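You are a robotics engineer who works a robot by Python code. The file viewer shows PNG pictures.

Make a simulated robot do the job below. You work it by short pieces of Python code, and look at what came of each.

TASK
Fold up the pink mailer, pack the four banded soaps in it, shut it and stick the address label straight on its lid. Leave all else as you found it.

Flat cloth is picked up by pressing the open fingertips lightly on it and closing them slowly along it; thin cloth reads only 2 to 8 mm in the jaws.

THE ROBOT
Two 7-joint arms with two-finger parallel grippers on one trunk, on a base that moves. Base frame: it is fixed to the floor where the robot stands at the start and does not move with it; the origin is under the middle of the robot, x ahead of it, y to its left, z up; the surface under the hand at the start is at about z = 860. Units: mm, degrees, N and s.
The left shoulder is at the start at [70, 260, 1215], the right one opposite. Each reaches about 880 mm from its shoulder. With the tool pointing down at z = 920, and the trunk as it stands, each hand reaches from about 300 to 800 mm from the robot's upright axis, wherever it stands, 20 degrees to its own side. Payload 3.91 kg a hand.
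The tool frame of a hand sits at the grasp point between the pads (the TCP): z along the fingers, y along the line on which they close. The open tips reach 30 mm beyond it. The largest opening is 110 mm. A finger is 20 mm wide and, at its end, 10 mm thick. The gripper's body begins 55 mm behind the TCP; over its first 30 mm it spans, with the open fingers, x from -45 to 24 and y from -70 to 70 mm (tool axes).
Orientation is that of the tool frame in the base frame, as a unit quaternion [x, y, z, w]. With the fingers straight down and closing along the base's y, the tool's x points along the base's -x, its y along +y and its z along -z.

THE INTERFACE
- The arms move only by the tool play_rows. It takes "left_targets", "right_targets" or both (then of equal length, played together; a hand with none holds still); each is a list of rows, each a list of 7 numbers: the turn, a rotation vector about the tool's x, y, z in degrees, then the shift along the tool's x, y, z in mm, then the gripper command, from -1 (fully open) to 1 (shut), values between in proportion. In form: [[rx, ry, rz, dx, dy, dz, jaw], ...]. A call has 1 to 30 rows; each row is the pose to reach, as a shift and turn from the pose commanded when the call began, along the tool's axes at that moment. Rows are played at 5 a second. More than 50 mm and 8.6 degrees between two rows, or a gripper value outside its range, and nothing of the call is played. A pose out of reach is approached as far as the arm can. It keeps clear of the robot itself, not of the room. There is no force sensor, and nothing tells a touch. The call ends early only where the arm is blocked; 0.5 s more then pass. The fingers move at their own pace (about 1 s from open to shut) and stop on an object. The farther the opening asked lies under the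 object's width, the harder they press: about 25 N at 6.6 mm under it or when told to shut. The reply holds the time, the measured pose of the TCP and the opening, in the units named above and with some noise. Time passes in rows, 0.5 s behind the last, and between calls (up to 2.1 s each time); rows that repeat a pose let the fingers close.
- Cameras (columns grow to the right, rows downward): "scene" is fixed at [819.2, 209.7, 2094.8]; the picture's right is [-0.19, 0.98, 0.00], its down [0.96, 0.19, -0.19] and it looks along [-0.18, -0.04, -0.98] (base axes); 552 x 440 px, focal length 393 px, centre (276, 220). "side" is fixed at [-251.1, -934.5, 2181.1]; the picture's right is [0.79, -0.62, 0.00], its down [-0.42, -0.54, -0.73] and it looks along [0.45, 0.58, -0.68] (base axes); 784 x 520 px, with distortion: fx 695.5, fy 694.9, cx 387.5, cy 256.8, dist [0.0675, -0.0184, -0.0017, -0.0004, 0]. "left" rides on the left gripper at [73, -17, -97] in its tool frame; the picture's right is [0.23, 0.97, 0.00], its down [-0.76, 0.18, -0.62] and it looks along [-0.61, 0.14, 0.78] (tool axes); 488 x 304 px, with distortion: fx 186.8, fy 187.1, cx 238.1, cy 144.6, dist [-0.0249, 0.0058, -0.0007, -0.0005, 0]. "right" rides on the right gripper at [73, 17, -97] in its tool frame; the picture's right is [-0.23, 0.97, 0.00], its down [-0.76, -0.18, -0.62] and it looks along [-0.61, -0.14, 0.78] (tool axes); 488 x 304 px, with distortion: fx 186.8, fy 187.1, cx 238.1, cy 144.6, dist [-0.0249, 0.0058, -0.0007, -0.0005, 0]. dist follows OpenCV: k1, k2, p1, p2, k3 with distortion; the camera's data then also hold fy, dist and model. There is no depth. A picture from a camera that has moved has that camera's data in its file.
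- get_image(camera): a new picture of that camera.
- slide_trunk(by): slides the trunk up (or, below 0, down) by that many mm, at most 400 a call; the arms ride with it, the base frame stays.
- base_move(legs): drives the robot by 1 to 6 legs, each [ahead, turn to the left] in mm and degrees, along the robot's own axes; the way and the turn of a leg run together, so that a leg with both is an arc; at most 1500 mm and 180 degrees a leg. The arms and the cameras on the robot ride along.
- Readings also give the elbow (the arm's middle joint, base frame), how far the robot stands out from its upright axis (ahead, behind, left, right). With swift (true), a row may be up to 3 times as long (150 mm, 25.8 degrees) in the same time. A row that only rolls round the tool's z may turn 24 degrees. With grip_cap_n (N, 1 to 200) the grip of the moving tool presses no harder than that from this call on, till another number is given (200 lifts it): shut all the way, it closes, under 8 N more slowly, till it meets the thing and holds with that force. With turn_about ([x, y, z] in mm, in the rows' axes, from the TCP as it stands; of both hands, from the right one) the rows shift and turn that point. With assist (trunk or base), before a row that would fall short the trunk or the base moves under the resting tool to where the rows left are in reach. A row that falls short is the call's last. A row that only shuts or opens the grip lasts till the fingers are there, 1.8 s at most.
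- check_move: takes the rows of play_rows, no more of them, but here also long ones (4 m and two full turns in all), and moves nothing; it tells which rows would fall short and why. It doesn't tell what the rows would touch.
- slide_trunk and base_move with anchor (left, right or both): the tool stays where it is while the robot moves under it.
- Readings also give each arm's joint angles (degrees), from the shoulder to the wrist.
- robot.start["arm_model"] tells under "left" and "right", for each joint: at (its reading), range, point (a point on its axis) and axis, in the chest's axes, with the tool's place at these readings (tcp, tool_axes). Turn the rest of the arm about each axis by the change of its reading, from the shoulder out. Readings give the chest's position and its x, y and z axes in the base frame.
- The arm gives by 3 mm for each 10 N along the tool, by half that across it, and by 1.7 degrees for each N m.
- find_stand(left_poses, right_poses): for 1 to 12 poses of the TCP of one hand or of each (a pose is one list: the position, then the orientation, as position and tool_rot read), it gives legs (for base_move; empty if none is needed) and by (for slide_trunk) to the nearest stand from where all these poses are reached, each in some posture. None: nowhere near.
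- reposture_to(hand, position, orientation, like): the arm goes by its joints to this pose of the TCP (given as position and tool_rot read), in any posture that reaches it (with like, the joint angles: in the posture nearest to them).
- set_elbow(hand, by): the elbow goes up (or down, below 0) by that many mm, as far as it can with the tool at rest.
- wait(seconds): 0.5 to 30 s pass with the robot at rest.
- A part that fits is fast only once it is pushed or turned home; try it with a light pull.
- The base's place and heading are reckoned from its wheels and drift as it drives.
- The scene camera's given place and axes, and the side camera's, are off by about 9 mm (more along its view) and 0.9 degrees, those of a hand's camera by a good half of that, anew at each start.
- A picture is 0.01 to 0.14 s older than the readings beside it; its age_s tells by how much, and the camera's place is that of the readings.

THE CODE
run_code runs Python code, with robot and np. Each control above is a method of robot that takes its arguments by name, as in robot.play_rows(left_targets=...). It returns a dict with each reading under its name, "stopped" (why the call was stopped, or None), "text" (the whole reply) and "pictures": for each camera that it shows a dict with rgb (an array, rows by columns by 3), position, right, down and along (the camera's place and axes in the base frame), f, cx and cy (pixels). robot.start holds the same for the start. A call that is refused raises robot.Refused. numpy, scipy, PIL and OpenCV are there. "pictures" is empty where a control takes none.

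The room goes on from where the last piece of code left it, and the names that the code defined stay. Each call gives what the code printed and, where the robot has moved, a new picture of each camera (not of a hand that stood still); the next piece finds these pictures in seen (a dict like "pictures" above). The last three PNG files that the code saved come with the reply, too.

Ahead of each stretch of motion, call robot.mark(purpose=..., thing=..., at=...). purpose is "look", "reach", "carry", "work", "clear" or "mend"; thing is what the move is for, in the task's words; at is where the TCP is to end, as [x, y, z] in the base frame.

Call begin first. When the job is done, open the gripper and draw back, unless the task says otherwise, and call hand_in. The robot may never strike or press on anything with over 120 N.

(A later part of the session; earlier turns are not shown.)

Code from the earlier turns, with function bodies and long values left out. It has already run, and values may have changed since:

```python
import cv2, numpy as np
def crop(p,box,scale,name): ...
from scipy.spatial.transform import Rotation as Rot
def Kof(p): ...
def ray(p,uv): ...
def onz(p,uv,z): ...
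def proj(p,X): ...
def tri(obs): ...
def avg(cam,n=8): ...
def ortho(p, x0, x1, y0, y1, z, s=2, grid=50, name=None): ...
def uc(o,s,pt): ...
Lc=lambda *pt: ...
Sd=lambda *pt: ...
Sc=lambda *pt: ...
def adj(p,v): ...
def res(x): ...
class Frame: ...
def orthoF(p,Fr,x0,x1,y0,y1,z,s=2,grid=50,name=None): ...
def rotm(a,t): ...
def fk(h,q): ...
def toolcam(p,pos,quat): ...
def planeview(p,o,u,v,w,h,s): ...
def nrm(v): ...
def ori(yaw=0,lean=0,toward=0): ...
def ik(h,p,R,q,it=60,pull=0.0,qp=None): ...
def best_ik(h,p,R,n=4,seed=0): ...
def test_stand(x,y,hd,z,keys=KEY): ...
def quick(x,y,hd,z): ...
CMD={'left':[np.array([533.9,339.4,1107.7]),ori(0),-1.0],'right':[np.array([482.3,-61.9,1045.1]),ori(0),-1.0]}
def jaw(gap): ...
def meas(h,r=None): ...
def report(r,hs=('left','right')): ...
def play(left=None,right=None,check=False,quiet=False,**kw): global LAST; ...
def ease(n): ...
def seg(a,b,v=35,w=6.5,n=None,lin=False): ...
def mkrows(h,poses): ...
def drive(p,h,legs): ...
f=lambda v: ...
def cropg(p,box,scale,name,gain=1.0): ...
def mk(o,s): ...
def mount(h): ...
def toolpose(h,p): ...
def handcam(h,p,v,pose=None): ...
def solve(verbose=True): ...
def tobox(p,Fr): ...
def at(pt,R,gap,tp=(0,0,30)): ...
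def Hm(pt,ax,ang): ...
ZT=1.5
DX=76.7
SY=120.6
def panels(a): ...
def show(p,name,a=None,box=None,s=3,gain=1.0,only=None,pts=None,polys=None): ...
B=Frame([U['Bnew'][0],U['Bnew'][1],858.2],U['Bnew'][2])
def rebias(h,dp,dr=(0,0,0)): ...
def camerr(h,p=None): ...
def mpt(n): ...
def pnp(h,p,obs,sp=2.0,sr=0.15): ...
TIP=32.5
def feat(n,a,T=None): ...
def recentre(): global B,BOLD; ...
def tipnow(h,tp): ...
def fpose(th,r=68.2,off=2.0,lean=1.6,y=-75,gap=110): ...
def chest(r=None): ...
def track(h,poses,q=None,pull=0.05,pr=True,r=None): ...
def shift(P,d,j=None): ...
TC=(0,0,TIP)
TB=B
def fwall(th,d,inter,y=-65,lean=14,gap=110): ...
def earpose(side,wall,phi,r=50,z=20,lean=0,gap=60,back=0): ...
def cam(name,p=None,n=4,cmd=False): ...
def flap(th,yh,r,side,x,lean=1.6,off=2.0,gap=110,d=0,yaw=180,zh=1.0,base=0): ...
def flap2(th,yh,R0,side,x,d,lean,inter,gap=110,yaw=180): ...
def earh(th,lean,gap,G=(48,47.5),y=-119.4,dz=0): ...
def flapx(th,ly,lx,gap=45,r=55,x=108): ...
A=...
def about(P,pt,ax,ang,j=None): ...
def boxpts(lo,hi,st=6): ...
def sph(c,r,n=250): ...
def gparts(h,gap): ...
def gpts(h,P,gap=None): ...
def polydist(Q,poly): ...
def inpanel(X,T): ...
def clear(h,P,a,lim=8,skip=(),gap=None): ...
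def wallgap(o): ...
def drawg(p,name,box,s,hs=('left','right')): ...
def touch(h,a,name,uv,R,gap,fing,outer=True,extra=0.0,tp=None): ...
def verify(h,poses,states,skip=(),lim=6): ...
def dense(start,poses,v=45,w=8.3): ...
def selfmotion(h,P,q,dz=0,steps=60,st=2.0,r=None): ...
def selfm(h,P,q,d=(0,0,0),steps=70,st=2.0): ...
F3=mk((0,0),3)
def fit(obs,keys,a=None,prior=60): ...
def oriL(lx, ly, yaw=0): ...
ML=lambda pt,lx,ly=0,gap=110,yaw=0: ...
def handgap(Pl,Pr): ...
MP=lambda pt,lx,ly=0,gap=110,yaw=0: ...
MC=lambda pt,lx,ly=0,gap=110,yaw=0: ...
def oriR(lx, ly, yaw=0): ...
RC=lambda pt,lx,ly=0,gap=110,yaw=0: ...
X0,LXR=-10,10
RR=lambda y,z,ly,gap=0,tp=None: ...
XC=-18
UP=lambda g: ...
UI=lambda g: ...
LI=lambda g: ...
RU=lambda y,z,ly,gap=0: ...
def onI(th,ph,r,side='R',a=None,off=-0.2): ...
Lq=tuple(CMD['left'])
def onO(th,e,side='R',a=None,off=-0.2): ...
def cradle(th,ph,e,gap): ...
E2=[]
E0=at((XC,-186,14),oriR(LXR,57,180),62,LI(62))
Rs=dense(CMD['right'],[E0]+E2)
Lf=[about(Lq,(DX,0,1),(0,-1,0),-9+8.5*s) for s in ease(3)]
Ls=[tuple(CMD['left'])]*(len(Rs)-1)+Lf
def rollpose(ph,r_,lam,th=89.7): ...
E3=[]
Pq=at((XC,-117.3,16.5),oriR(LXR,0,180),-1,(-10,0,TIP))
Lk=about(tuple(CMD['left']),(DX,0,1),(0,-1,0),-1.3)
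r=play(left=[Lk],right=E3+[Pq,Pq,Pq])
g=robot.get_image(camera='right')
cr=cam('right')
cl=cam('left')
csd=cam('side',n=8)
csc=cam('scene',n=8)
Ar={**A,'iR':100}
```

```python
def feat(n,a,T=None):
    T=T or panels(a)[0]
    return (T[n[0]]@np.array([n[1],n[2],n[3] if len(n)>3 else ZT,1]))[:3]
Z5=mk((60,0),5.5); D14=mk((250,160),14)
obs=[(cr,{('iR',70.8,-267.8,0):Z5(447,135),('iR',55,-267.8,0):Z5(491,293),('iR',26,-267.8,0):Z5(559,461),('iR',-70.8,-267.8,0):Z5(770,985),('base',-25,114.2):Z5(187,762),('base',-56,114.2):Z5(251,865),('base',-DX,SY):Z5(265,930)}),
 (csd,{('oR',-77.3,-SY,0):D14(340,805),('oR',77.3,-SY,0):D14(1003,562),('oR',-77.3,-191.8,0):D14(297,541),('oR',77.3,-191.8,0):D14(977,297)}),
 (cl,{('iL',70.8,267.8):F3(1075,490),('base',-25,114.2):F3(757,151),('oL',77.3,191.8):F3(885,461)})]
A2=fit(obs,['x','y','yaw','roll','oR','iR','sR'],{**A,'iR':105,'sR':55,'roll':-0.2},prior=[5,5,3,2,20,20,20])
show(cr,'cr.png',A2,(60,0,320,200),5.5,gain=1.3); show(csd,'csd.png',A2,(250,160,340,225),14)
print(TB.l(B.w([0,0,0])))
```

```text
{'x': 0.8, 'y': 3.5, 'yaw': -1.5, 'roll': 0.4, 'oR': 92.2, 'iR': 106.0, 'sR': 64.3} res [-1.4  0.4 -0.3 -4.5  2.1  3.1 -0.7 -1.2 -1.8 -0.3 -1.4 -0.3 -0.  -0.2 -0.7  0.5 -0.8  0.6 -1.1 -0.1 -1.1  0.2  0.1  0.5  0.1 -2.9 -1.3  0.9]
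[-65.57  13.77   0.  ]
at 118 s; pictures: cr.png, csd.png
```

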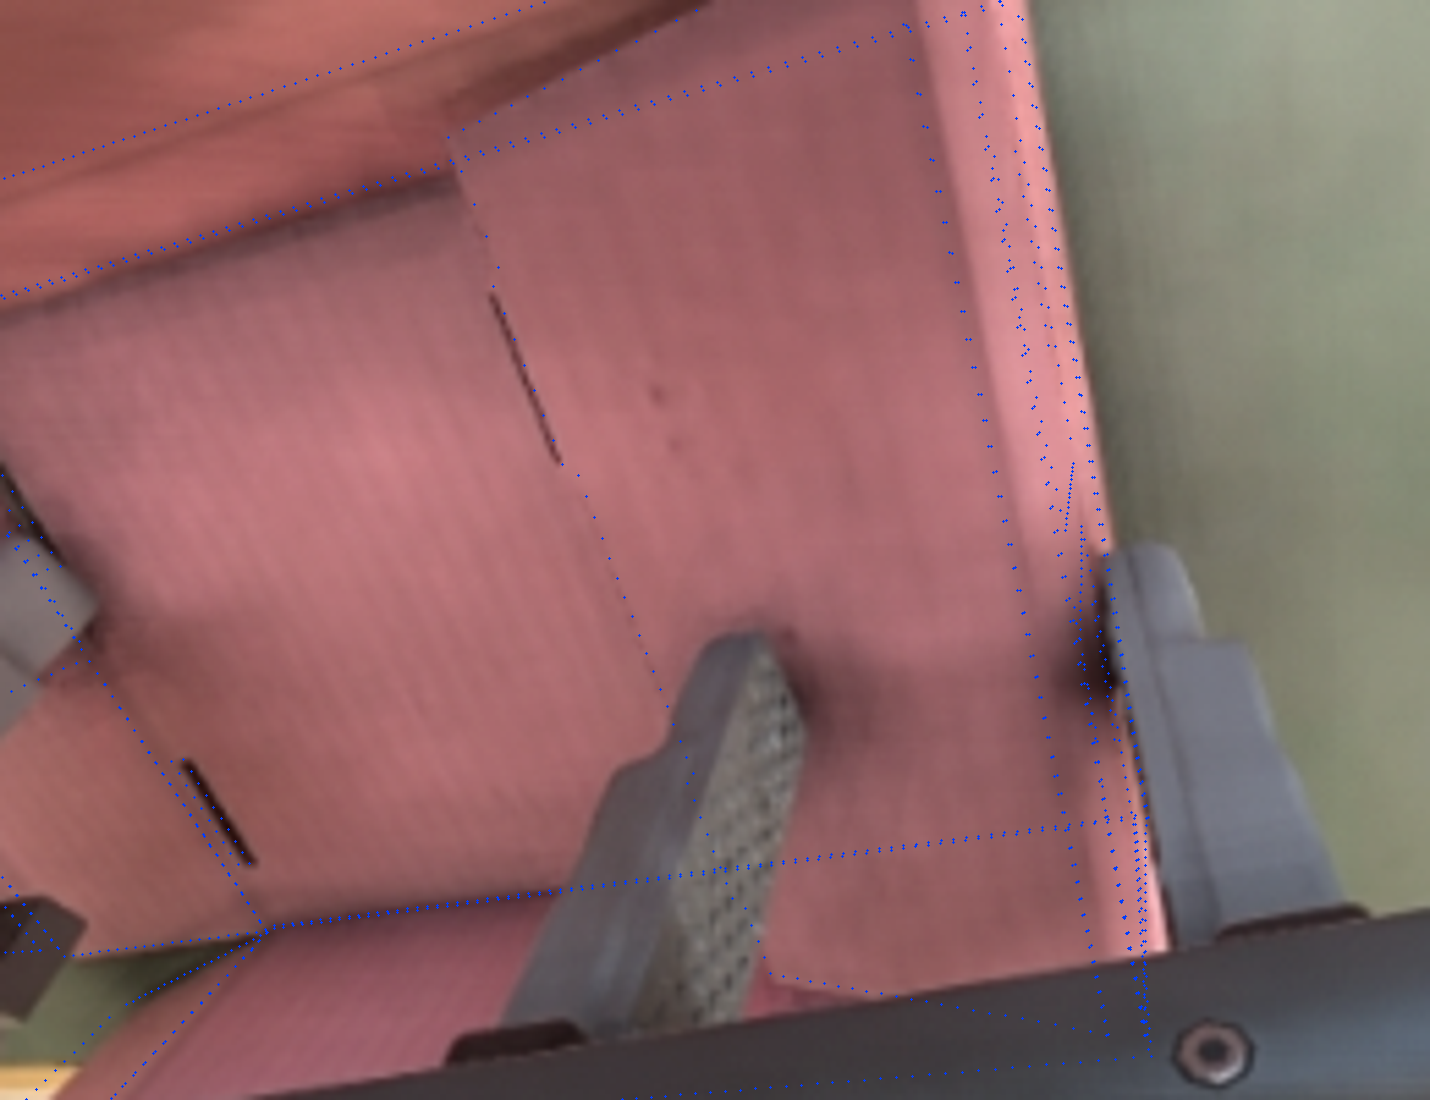

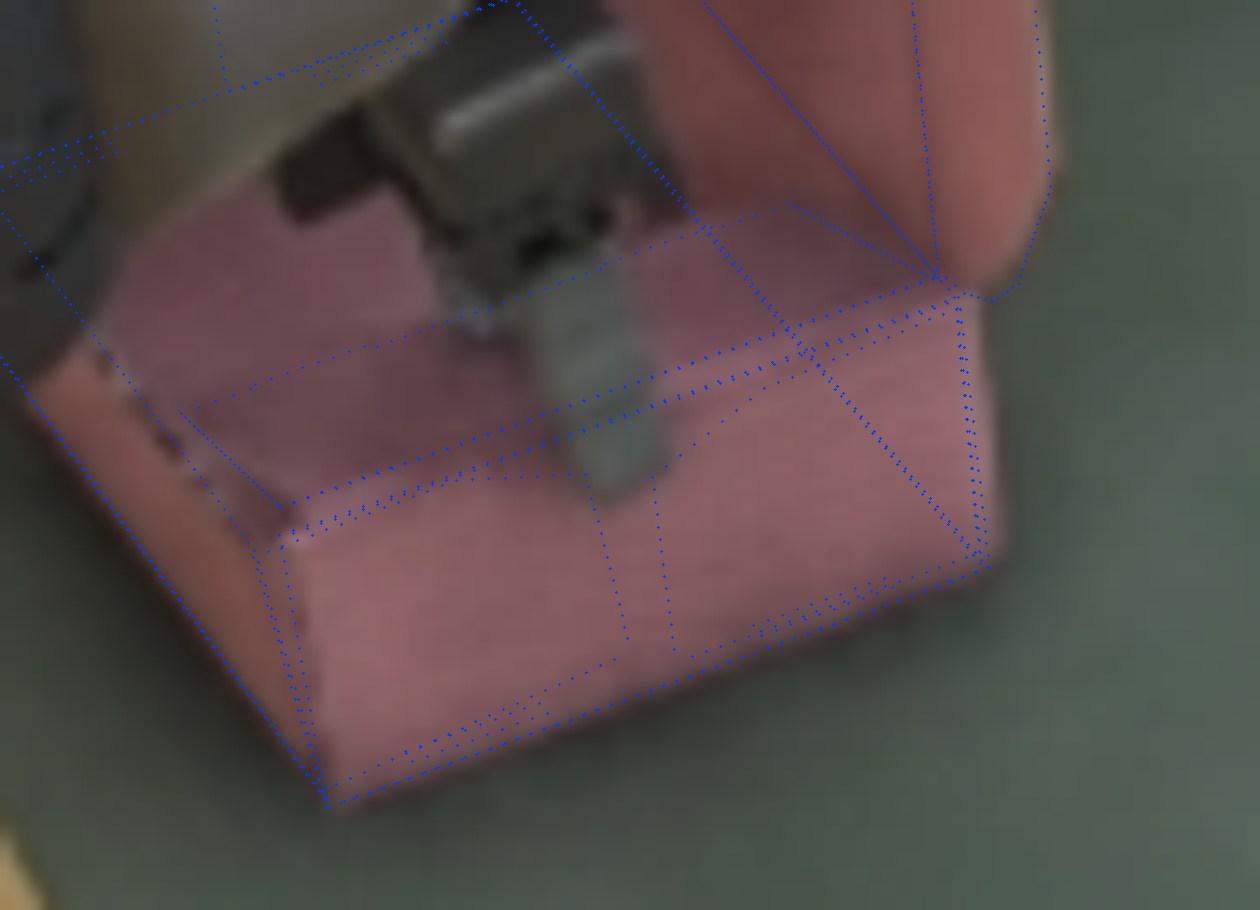

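```python
def posenow(h,n=8):
    ps=[toolpose(h,robot.get_image(camera=h)['pictures'][h]) for _ in range(n)]
    return np.mean([p for p,_ in ps],0),Rot.from_matrix([R for _,R in ps]).mean().as_matrix()
for h in('left','right'):
    p,R=meas(h); p2,R2=posenow(h); print(h,B.l(p),B.l(p2))
    CMD[h]=[(p+p2)/2 if h=='left' else p2,R2,CMD[h][2]]
A.update(x=0.8,y=3.2,yaw=-1.4,oR=91,iR=106); recentre(); A['back']=91
print(B.l(CMD['right'][0]+CMD['right'][1]@UI(57)),B.l(CMD['right'][0]+CMD['right'][1]@LI(57)),B.l(CMD['left'][0]+CMD['left'][1]@TC))
Lq=tuple(CMD['left']); Lk=shift(about(Lq,(DX,0,1),(0,-1,0),-3.5),(0,0,-5))
Ra=shift(tuple(CMD['right']),(0,-0.5,2),jaw(56))
Pa,ga=rollpose(112,50,4); Pb,gb=rollpose(119,50,2); print(ga,gb,B.l(Pa[0]),B.l(Pb[0]),B.l(Ra[0]))
robot.mark(purpose='mend',thing='right inner wall of the pink mailer',at=[float(v) for v in Pb[0]])
r=play(left=seg(Lq,Lk,n=2),right=[Ra,Ra,Pa,Pb]); camerr('right'); camerr('left')
Ar={**A,'oR':90,'iR':119,'back':88}
cr=cam('right'); show(cr,'cr.png',Ar,None,3,gain=1.3); csd=cam('side'); show(csd,'csd.png',Ar,(250,160,340,225),14)
```

```text
left [ 20.43 118.81  37.8 ] [ 19.44 120.98  36.91]
right [-11.4  -95.19  97.3 ] [-12.93 -97.16  97.31]
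[-16.25 -70.04  65.59] [ -14.92 -126.9    61.71] [ 28.   117.24   7.04]
53.75822880365109 51.39445594197037 [-13.8  -97.62  90.44] [-13.8  -97.56  85.55] [ -11.27 -101.17   99.31]
t 118.9 stopped None chest z 1333.5
left box [ 17.59 116.96  39.3 ] err [-1.02 -0.16  3.32] rot [-0.08 -0.69  0.17] gap 2.6 
    q [83.2, 17.3, -118.6, 85.2, -44.8, -16.0, 129.2] elbow [-218.  246.  415.]
right box [-13.18 -98.2   87.5 ] err [ 0.62 -0.64  1.95] rot [ 0.27 -0.2   0.1 ] gap 52.0 
    q [88.0, 2.3, -115.3, 102.4, -69.9, -16.6, 37.4] elbow [  68. -274.  450.]
right camerr [-0.01  0.26  1.44] [ 0.28 -0.09  0.1 ]
left camerr [-1.44 -0.67  5.77] [ 0.09 -0.79  0.21]
at 119 s; pictures: scene, right, side, cr.png, csd.png
```

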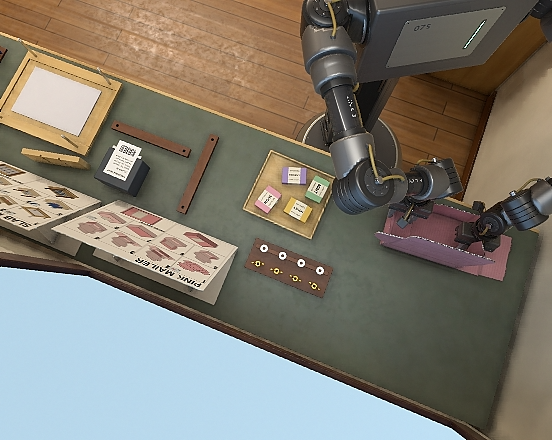

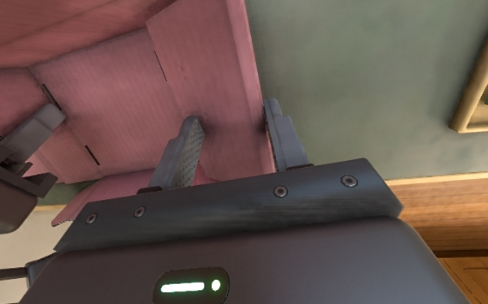

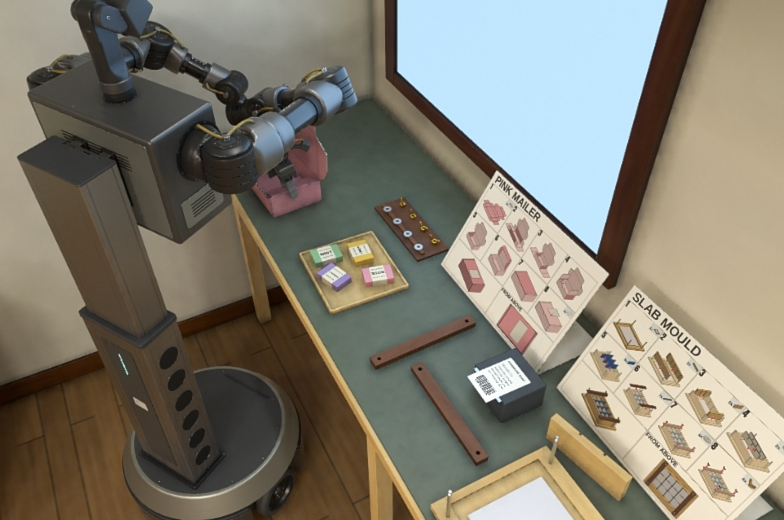

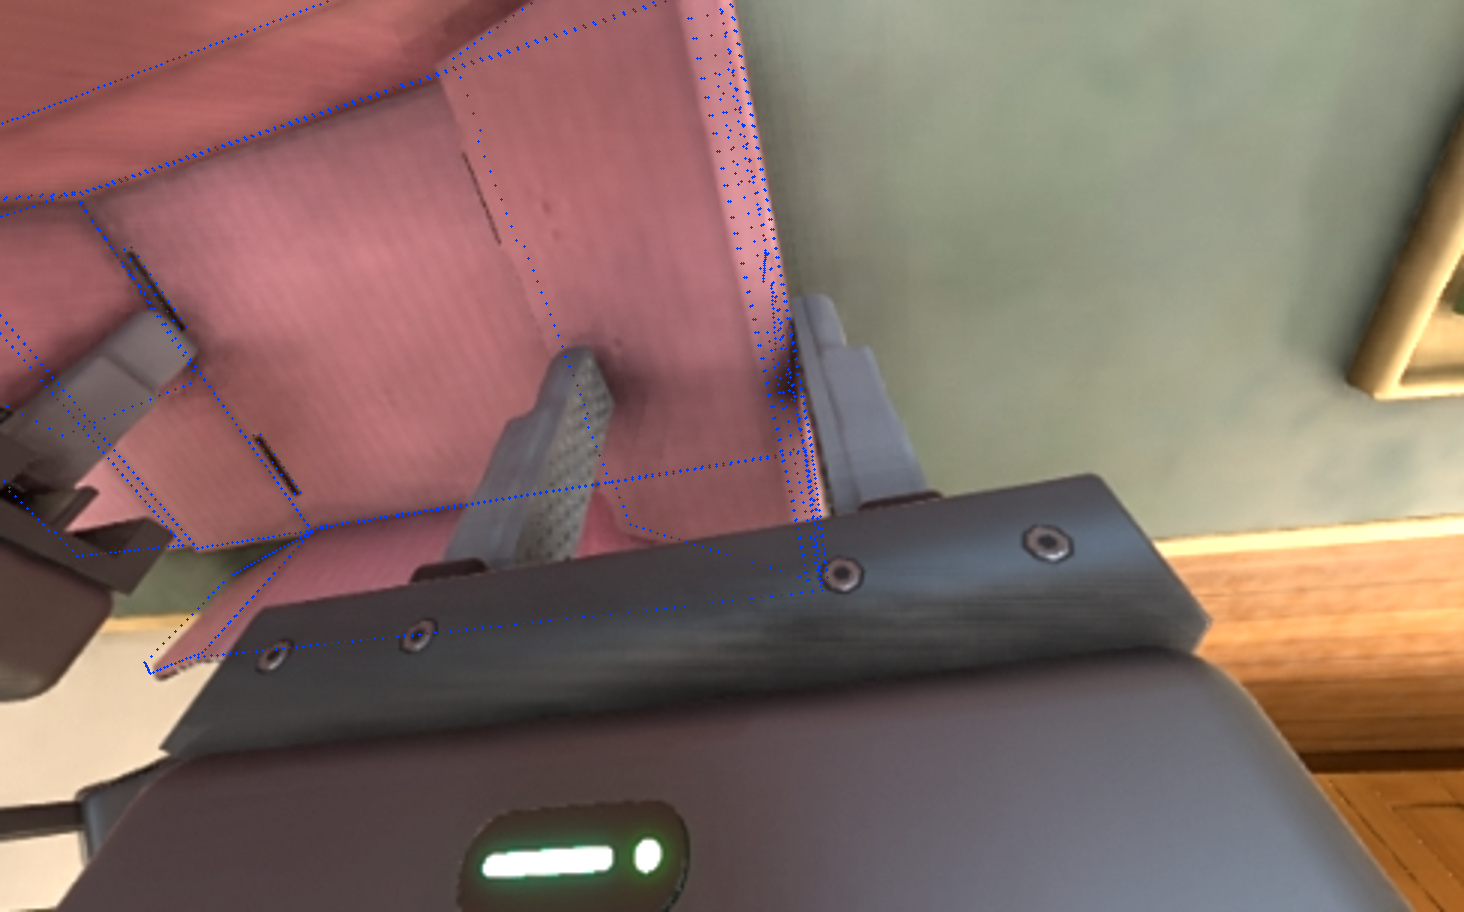

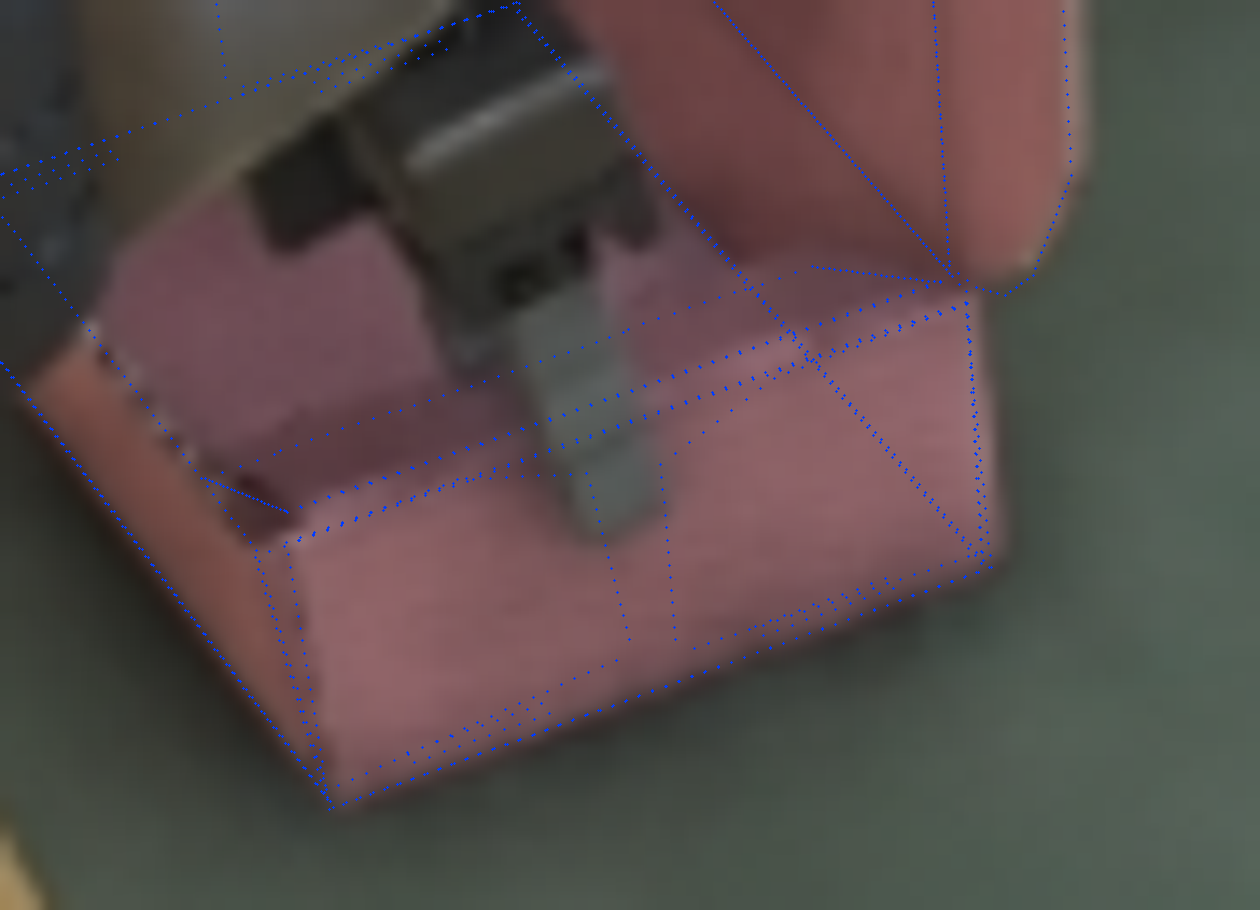

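```python
A['back']=87.5
E3=[rollpose(*s)[0] for s in((128,50,0),(137,51,0),(146,52,0))]
robot.mark(purpose='work',thing='right inner wall of the pink mailer',at=[float(v) for v in E3[-1][0]])
r=play(right=E3); e=(meas('right')[0]-CMD['right'][0])@B.R
if not r['stopped'] and e[2]<5:
    E4=[rollpose(*s)[0] for s in((155,53,0),(163,54,0),(170,55,0),(176,56,0))]
    Pq=at((XC,-117.3,16.5),oriR(LXR,0,180),-1,(-10,0,TIP))
    r=play(right=E4+[Pq,Pq]); camerr('right')
A.update(oR=90,iR=180)
cr=cam('right'); show(cr,'cr.png',A,None,3,gain=1.3); csd=cam('side'); show(csd,'csd.png',A,(250,160,340,225),14); cl=cam('left'); show(cl,'cl.png',None,None,3,gain=1.3)
```

```text
t 119.9 stopped None chest z 1333.5
left box [ 17.66 117.17  39.  ] err [-0.95  0.05  3.02] rot [ 0.01 -0.68  0.3 ] gap 2.6 
    q [83.2, 17.3, -118.6, 85.2, -44.8, -16.1, 129.2] elbow [-218.  246.  415.]
right box [ -13.98 -102.84   66.8 ] err [-0.18  0.23  1.12] rot [-0.02 -0.23  0.02] gap 38.5 
    q [86.0, 1.3, -116.8, 99.6, -70.0, -16.5, 36.1] elbow [  64. -268.  435.]
t 121.1 stopped None chest z 1333.4
left box [ 17.72 117.49  38.9 ] err [-0.89  0.36  2.92] rot [ 0.13 -0.8   0.31] gap 2.6 
    q [83.0, 17.2, -118.7, 84.8, -44.7, -16.0, 129.1] elbow [-216.  244.  418.]
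right box [ -13.79 -111.19   61.6 ] err [ 0.01  6.11 11.36] rot [ 1.38 -0.49  0.03] gap 21.1 
    q [85.1, 3.0, -117.3, 101.6, -68.9, -19.3, 36.3] elbow [  73. -281.  429.]
right camerr [ 0.69  6.36 10.86] [ 1.36 -0.36  0.04]
at 121 s; pictures: scene, right, side, cr.png, csd.png, cl.png
```

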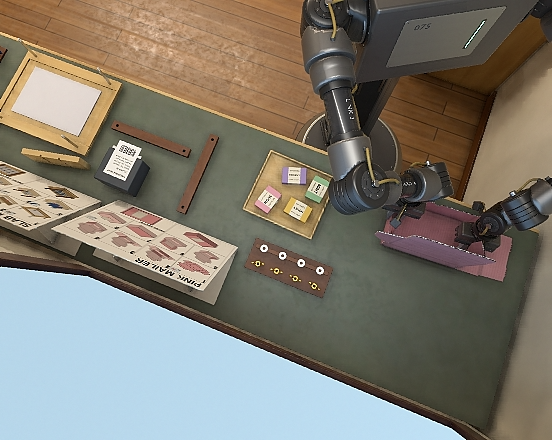

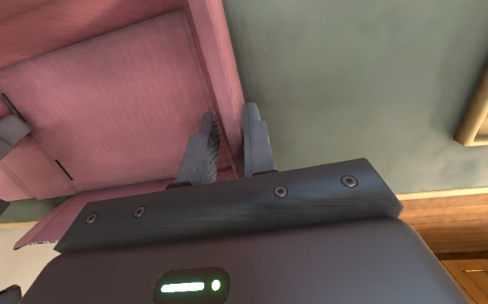

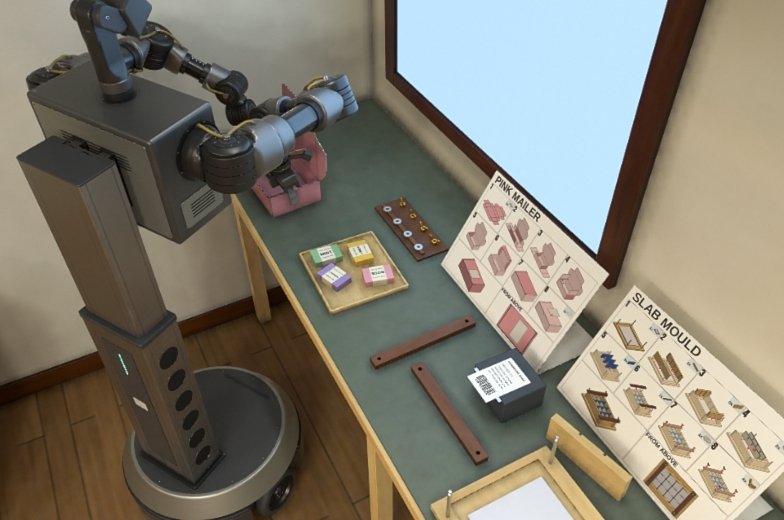

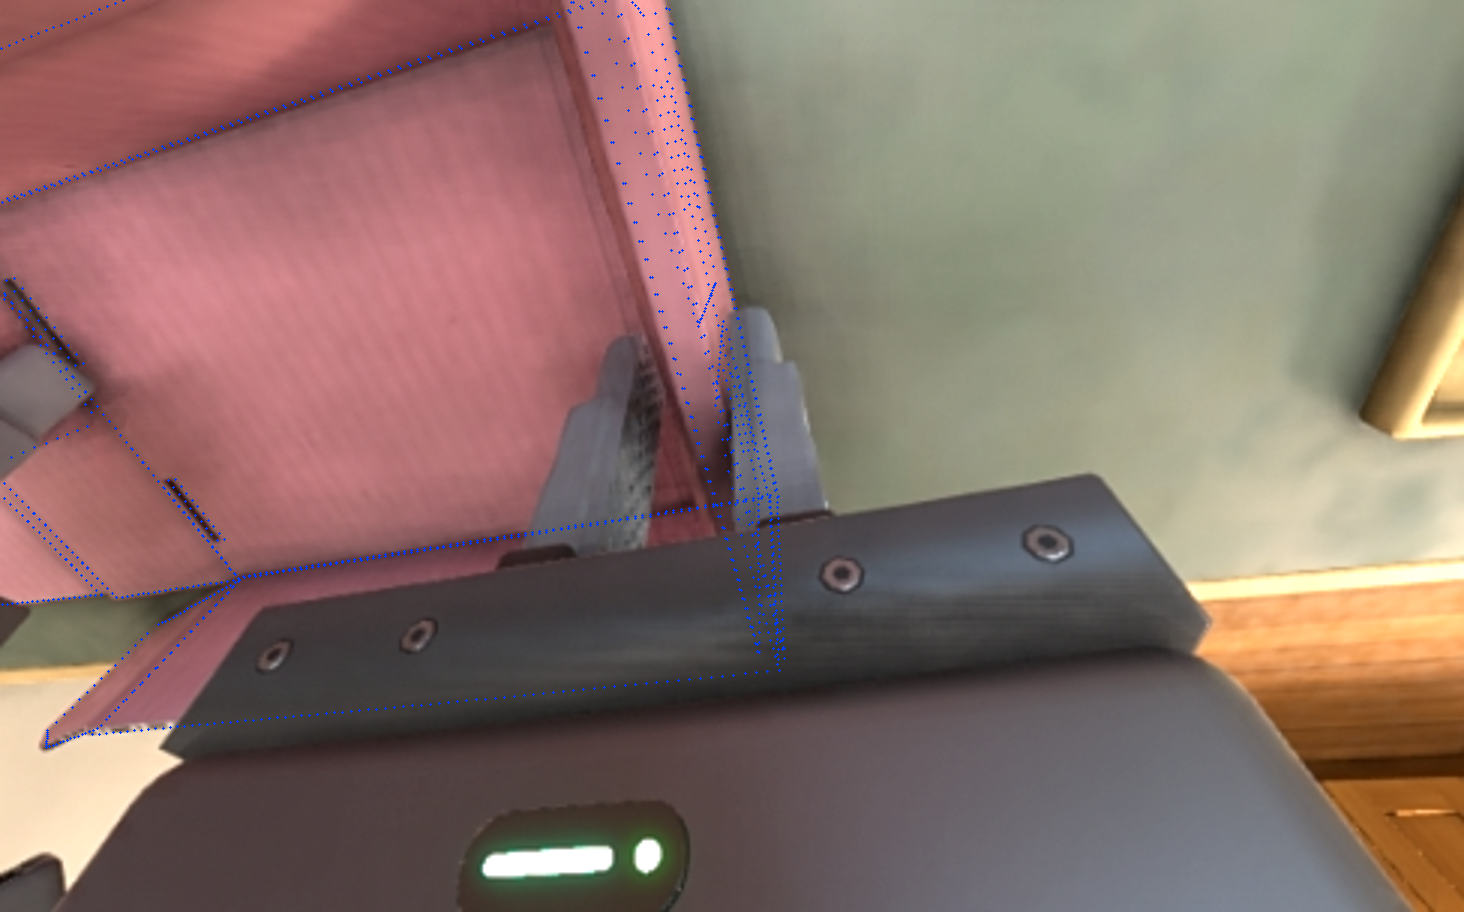

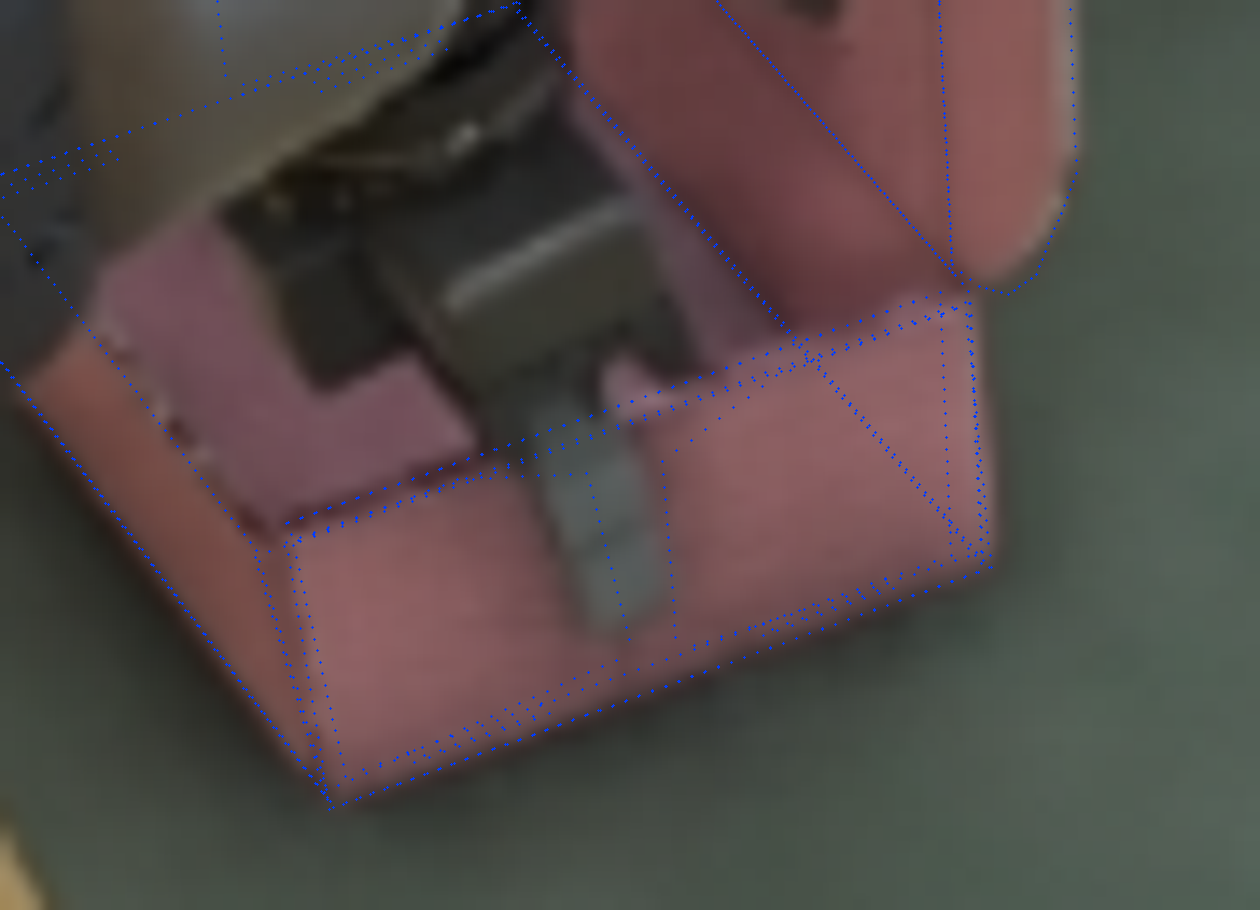

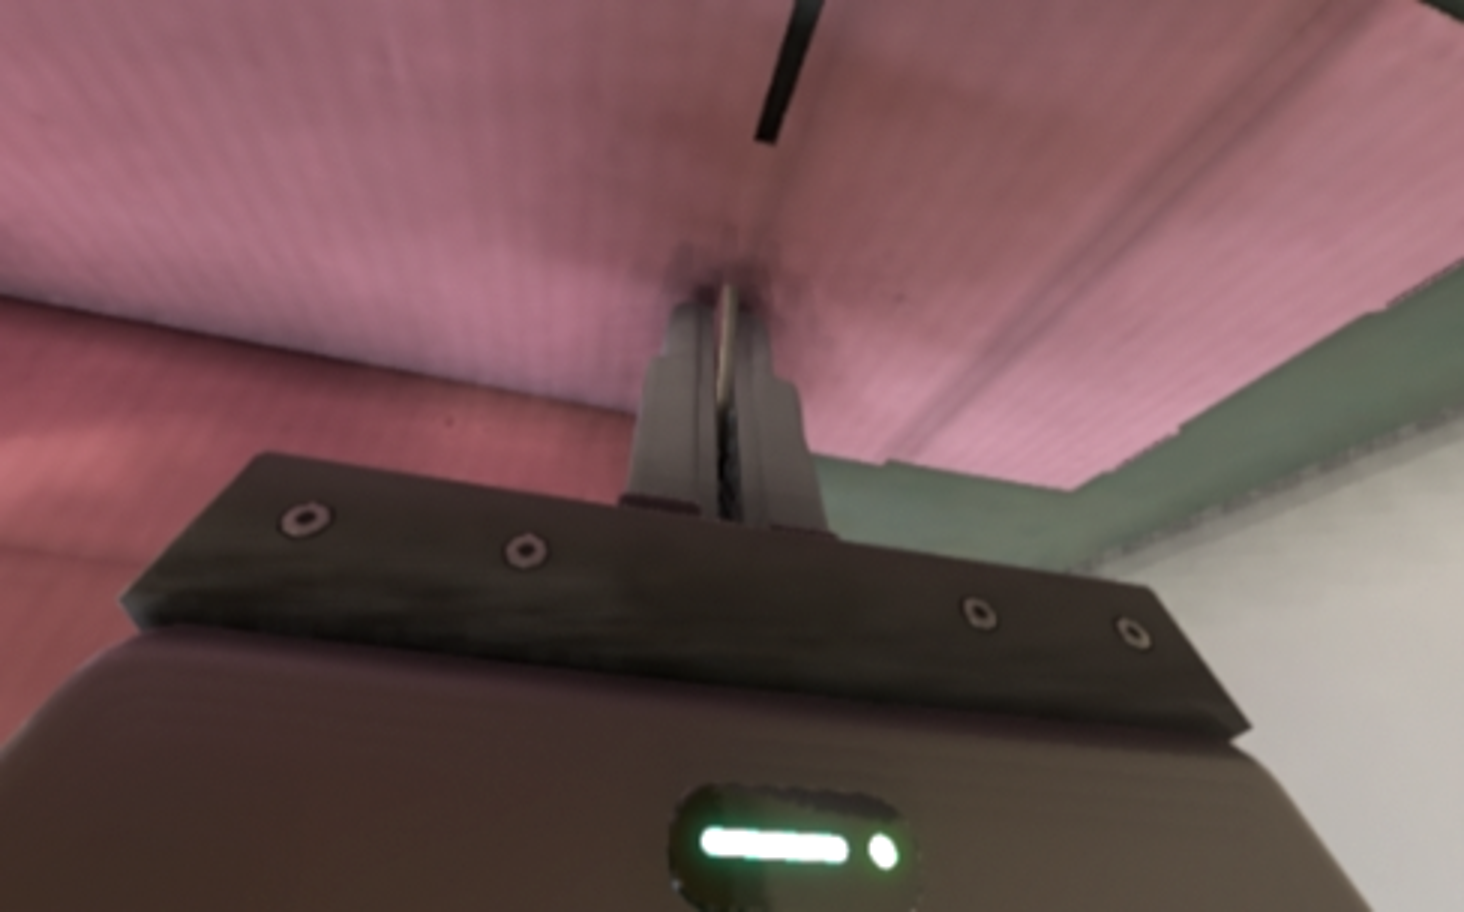

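```python
Pq2=shift(Pq,(0,0,11.5))
r=play(right=[shift(Pq,(0,0,6)),Pq2,Pq2]); camerr('right')
cr=cam('right'); show(cr,'cr.png',None,(120,0,320,200),5.5,gain=1.3); csd=cam('side'); show(csd,'csd.png',A,(250,160,340,225),14)
```

```text
t 122.4 stopped None chest z 1333.1
left box [ 17.53 115.14  39.8 ] err [-1.09 -1.99  3.82] rot [-0.39 -0.48 -0.23] gap 2.6 
    q [83.1, 17.2, -118.6, 84.9, -44.8, -15.4, 128.8] elbow [-218.  246.  417.]
right box [ -14.38 -115.9    63.  ] err [-0.58  1.4   1.26] rot [ 1.14 -0.16 -0.11] gap 18.7 
    q [85.3, 3.4, -117.1, 102.4, -69.3, -19.1, 36.9] elbow [  75. -279.  432.]
right camerr [0.21 1.38 0.35] [ 1.18 -0.2  -0.22]
at 122 s; pictures: scene, right, side, cr.png, csd.png
```

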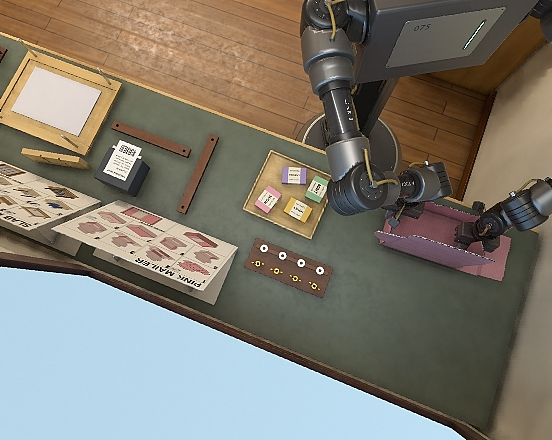

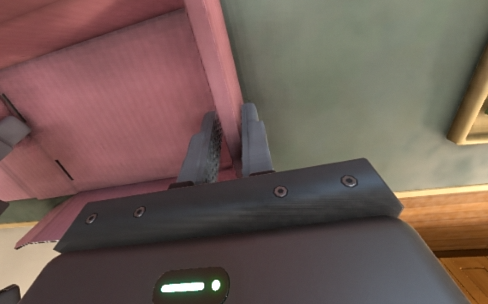

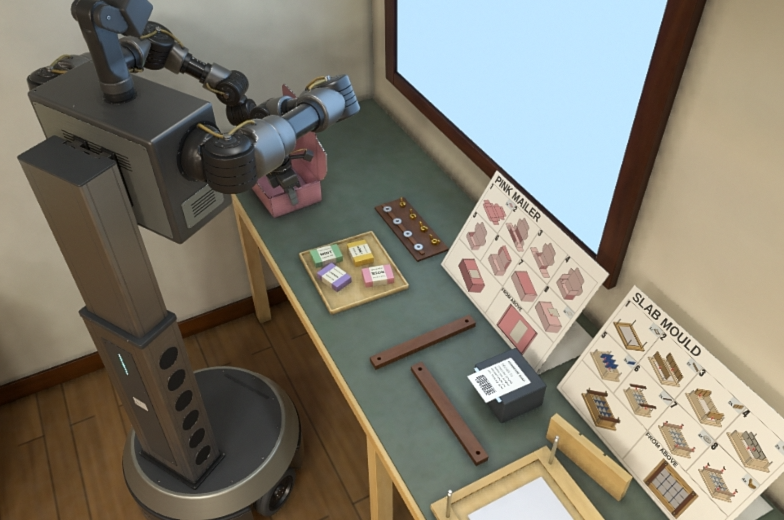

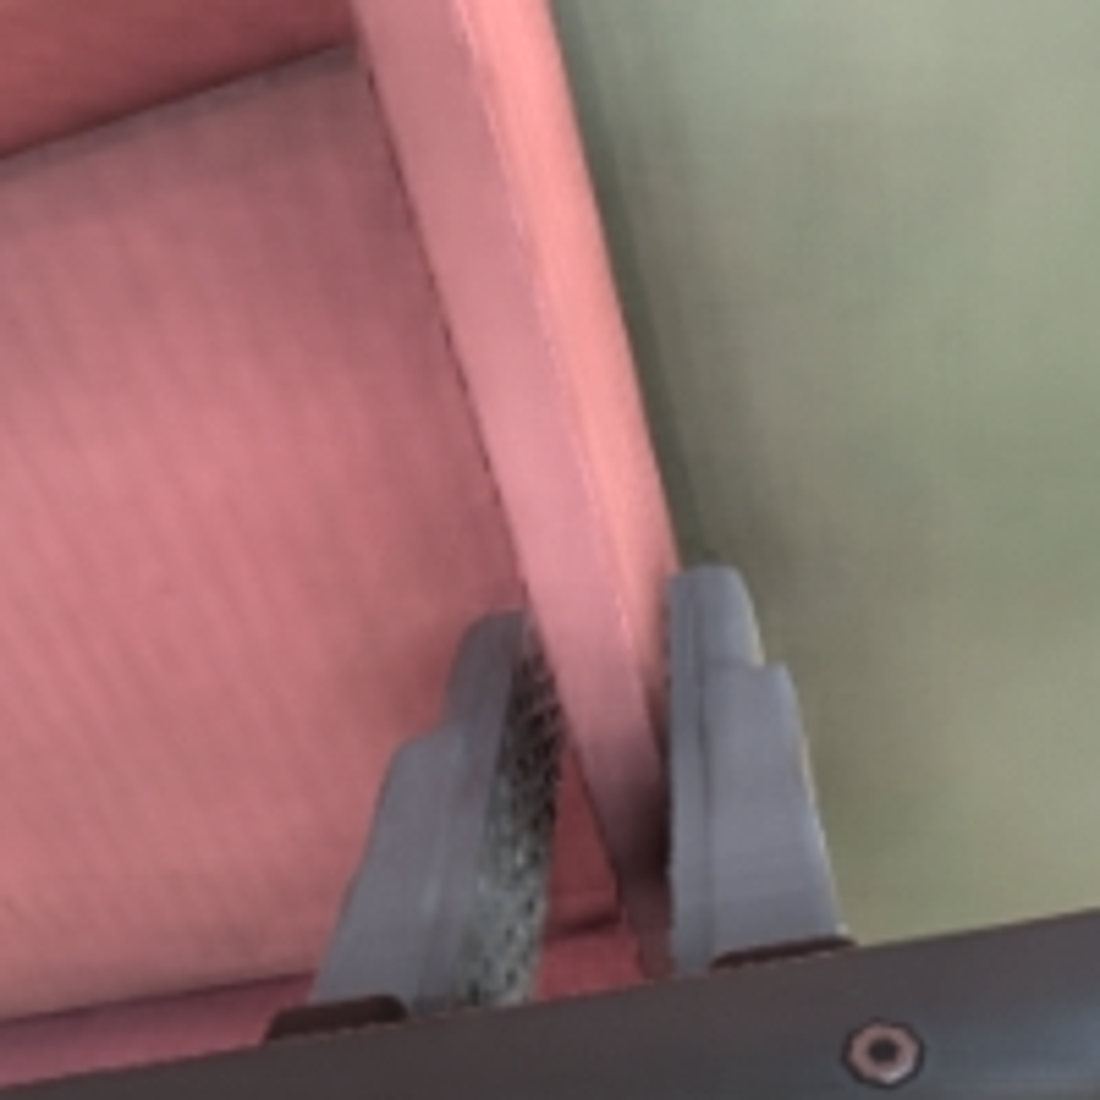

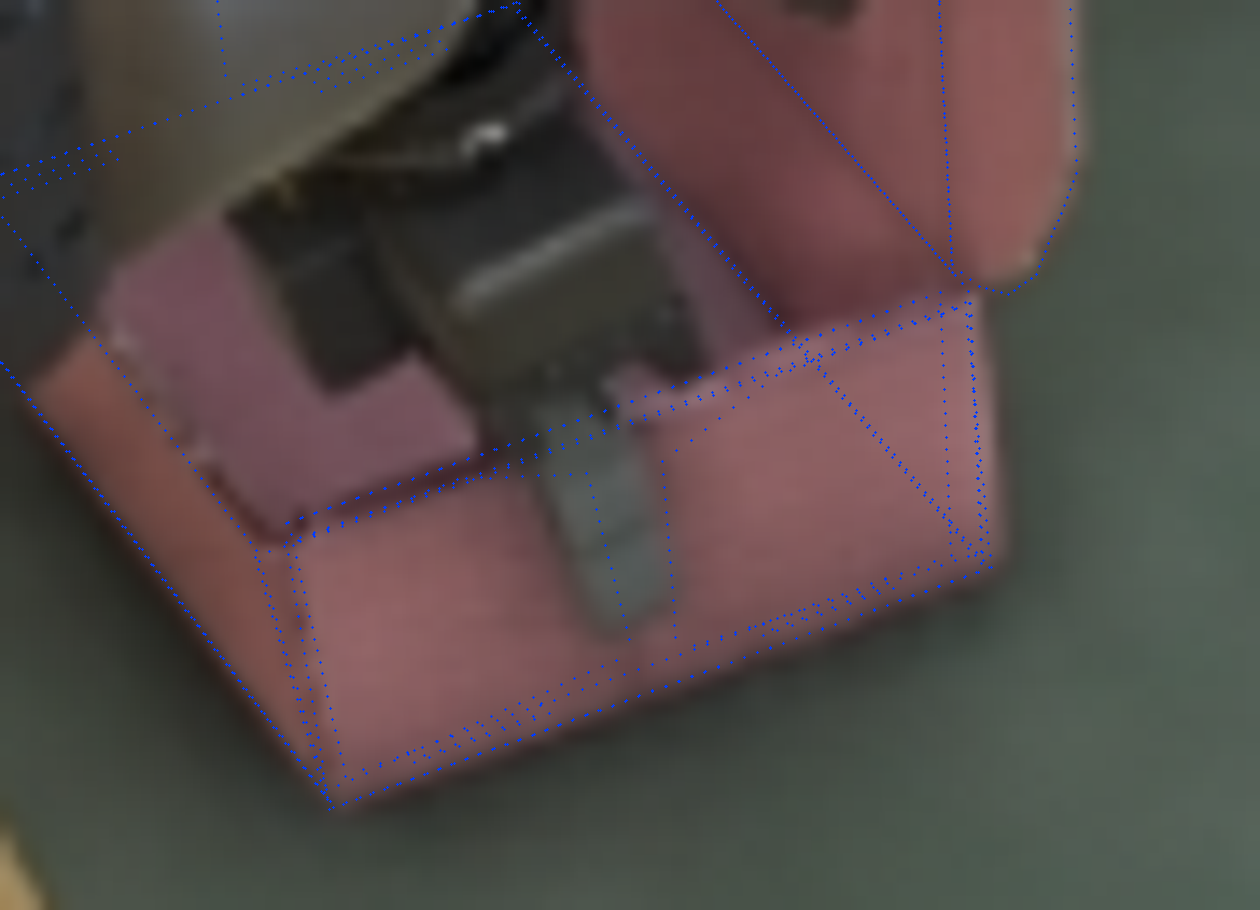

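```python
Pr=[about(shift(Pq2,(0,-1.0*k/3,0.5)),(0,-123,29),(1,0,0),2.4*k) for k in(1,2,3)]
r=play(right=Pr+[Pr[-1]]); camerr('right')
cr=cam('right'); show(cr,'cr.png',None,(120,0,320,200),5.5,gain=1.3)
```

```text
t 123.5 stopped None chest z 1333.7
left box [ 17.71 115.26  39.8 ] err [-0.9  -1.86  3.82] rot [-0.25 -0.36 -0.43] gap 2.4 
    q [83.2, 17.1, -118.6, 84.9, -44.9, -15.4, 128.7] elbow [-218.  246.  419.]
right box [ -14.07 -121.31   62.4 ] err [-0.27  1.19 -0.17] rot [-0.78 -0.19  0.21] gap 13.1 
    q [85.2, 7.3, -117.6, 107.4, -65.0, -24.7, 36.7] elbow [  82. -306.  430.]
right camerr [-0.02  1.96 -0.1 ] [-0.66 -0.17 -0.04]
at 124 s; pictures: scene, right, side, cr.png
```

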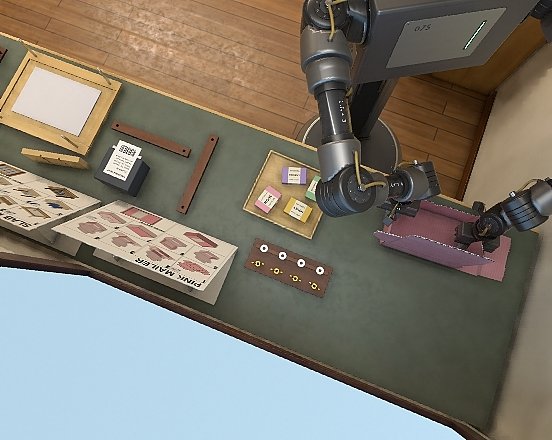

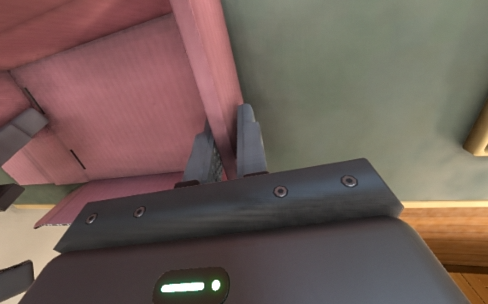

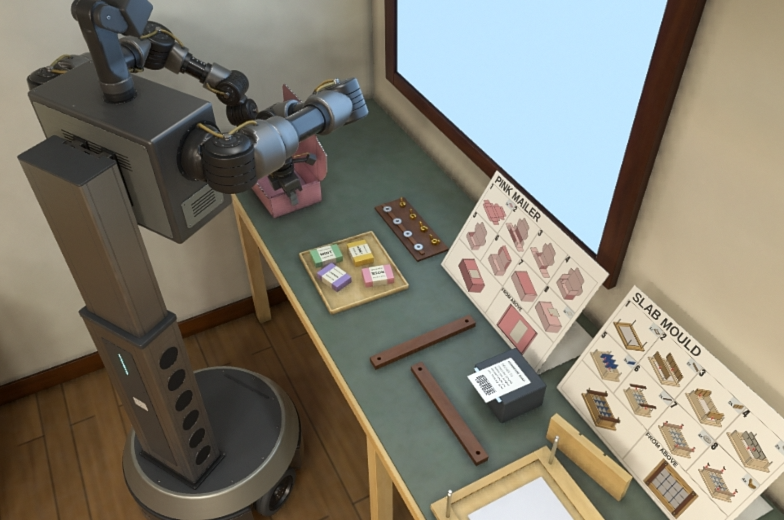

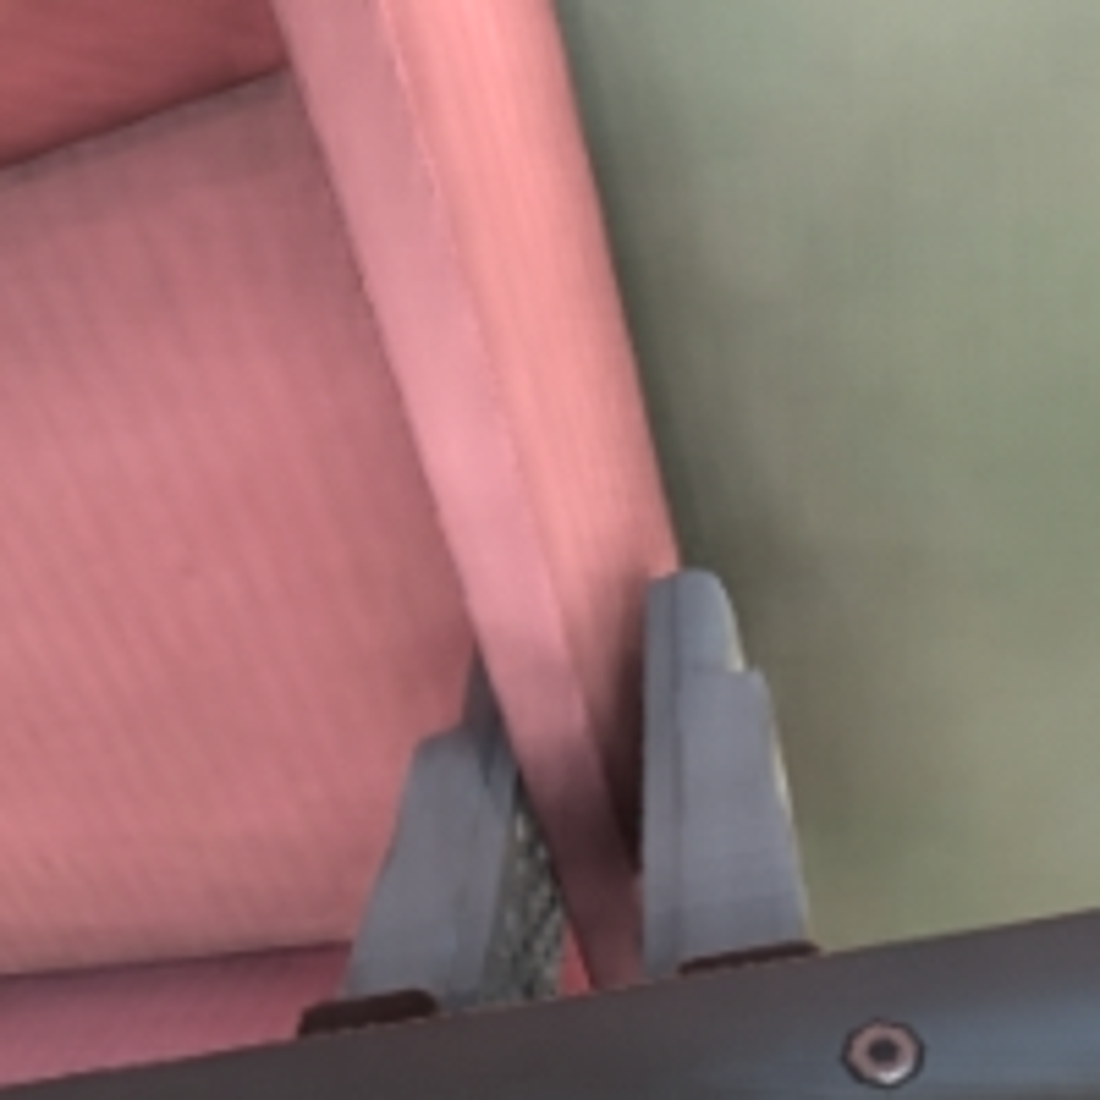

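```python
Pq3=shift(Pq2,(0,-1.6,0.8))
r=play(right=seg(tuple(CMD['right']),Pq3,n=3,lin=True)+[Pq3]); camerr('right')
cr=cam('right'); show(cr,'cr.png',None,(120,0,320,200),5.5,gain=1.3); cl=cam('left'); show(cl,'cl.png',None,None,3,gain=1.3)
```

```text
t 125.0 stopped None chest z 1332.9
left box [ 17.75 114.97  39.7 ] err [-0.86 -2.16  3.72] rot [-0.13 -0.46 -0.42] gap 2.4 
    q [83.2, 17.1, -118.6, 84.8, -44.8, -15.4, 128.8] elbow [-216.  247.  416.]
right box [ -13.91 -118.67   62.9 ] err [-0.11  0.23  0.36] rot [0.07 0.   0.14] gap 8.6 
    q [85.8, 3.0, -117.7, 102.4, -69.6, -17.8, 37.1] elbow [  71. -280.  432.]
right camerr [-1.24 -0.97  0.5 ] [0.   0.03 0.1 ]
at 125 s; pictures: scene, right, side, cr.png, cl.png
```

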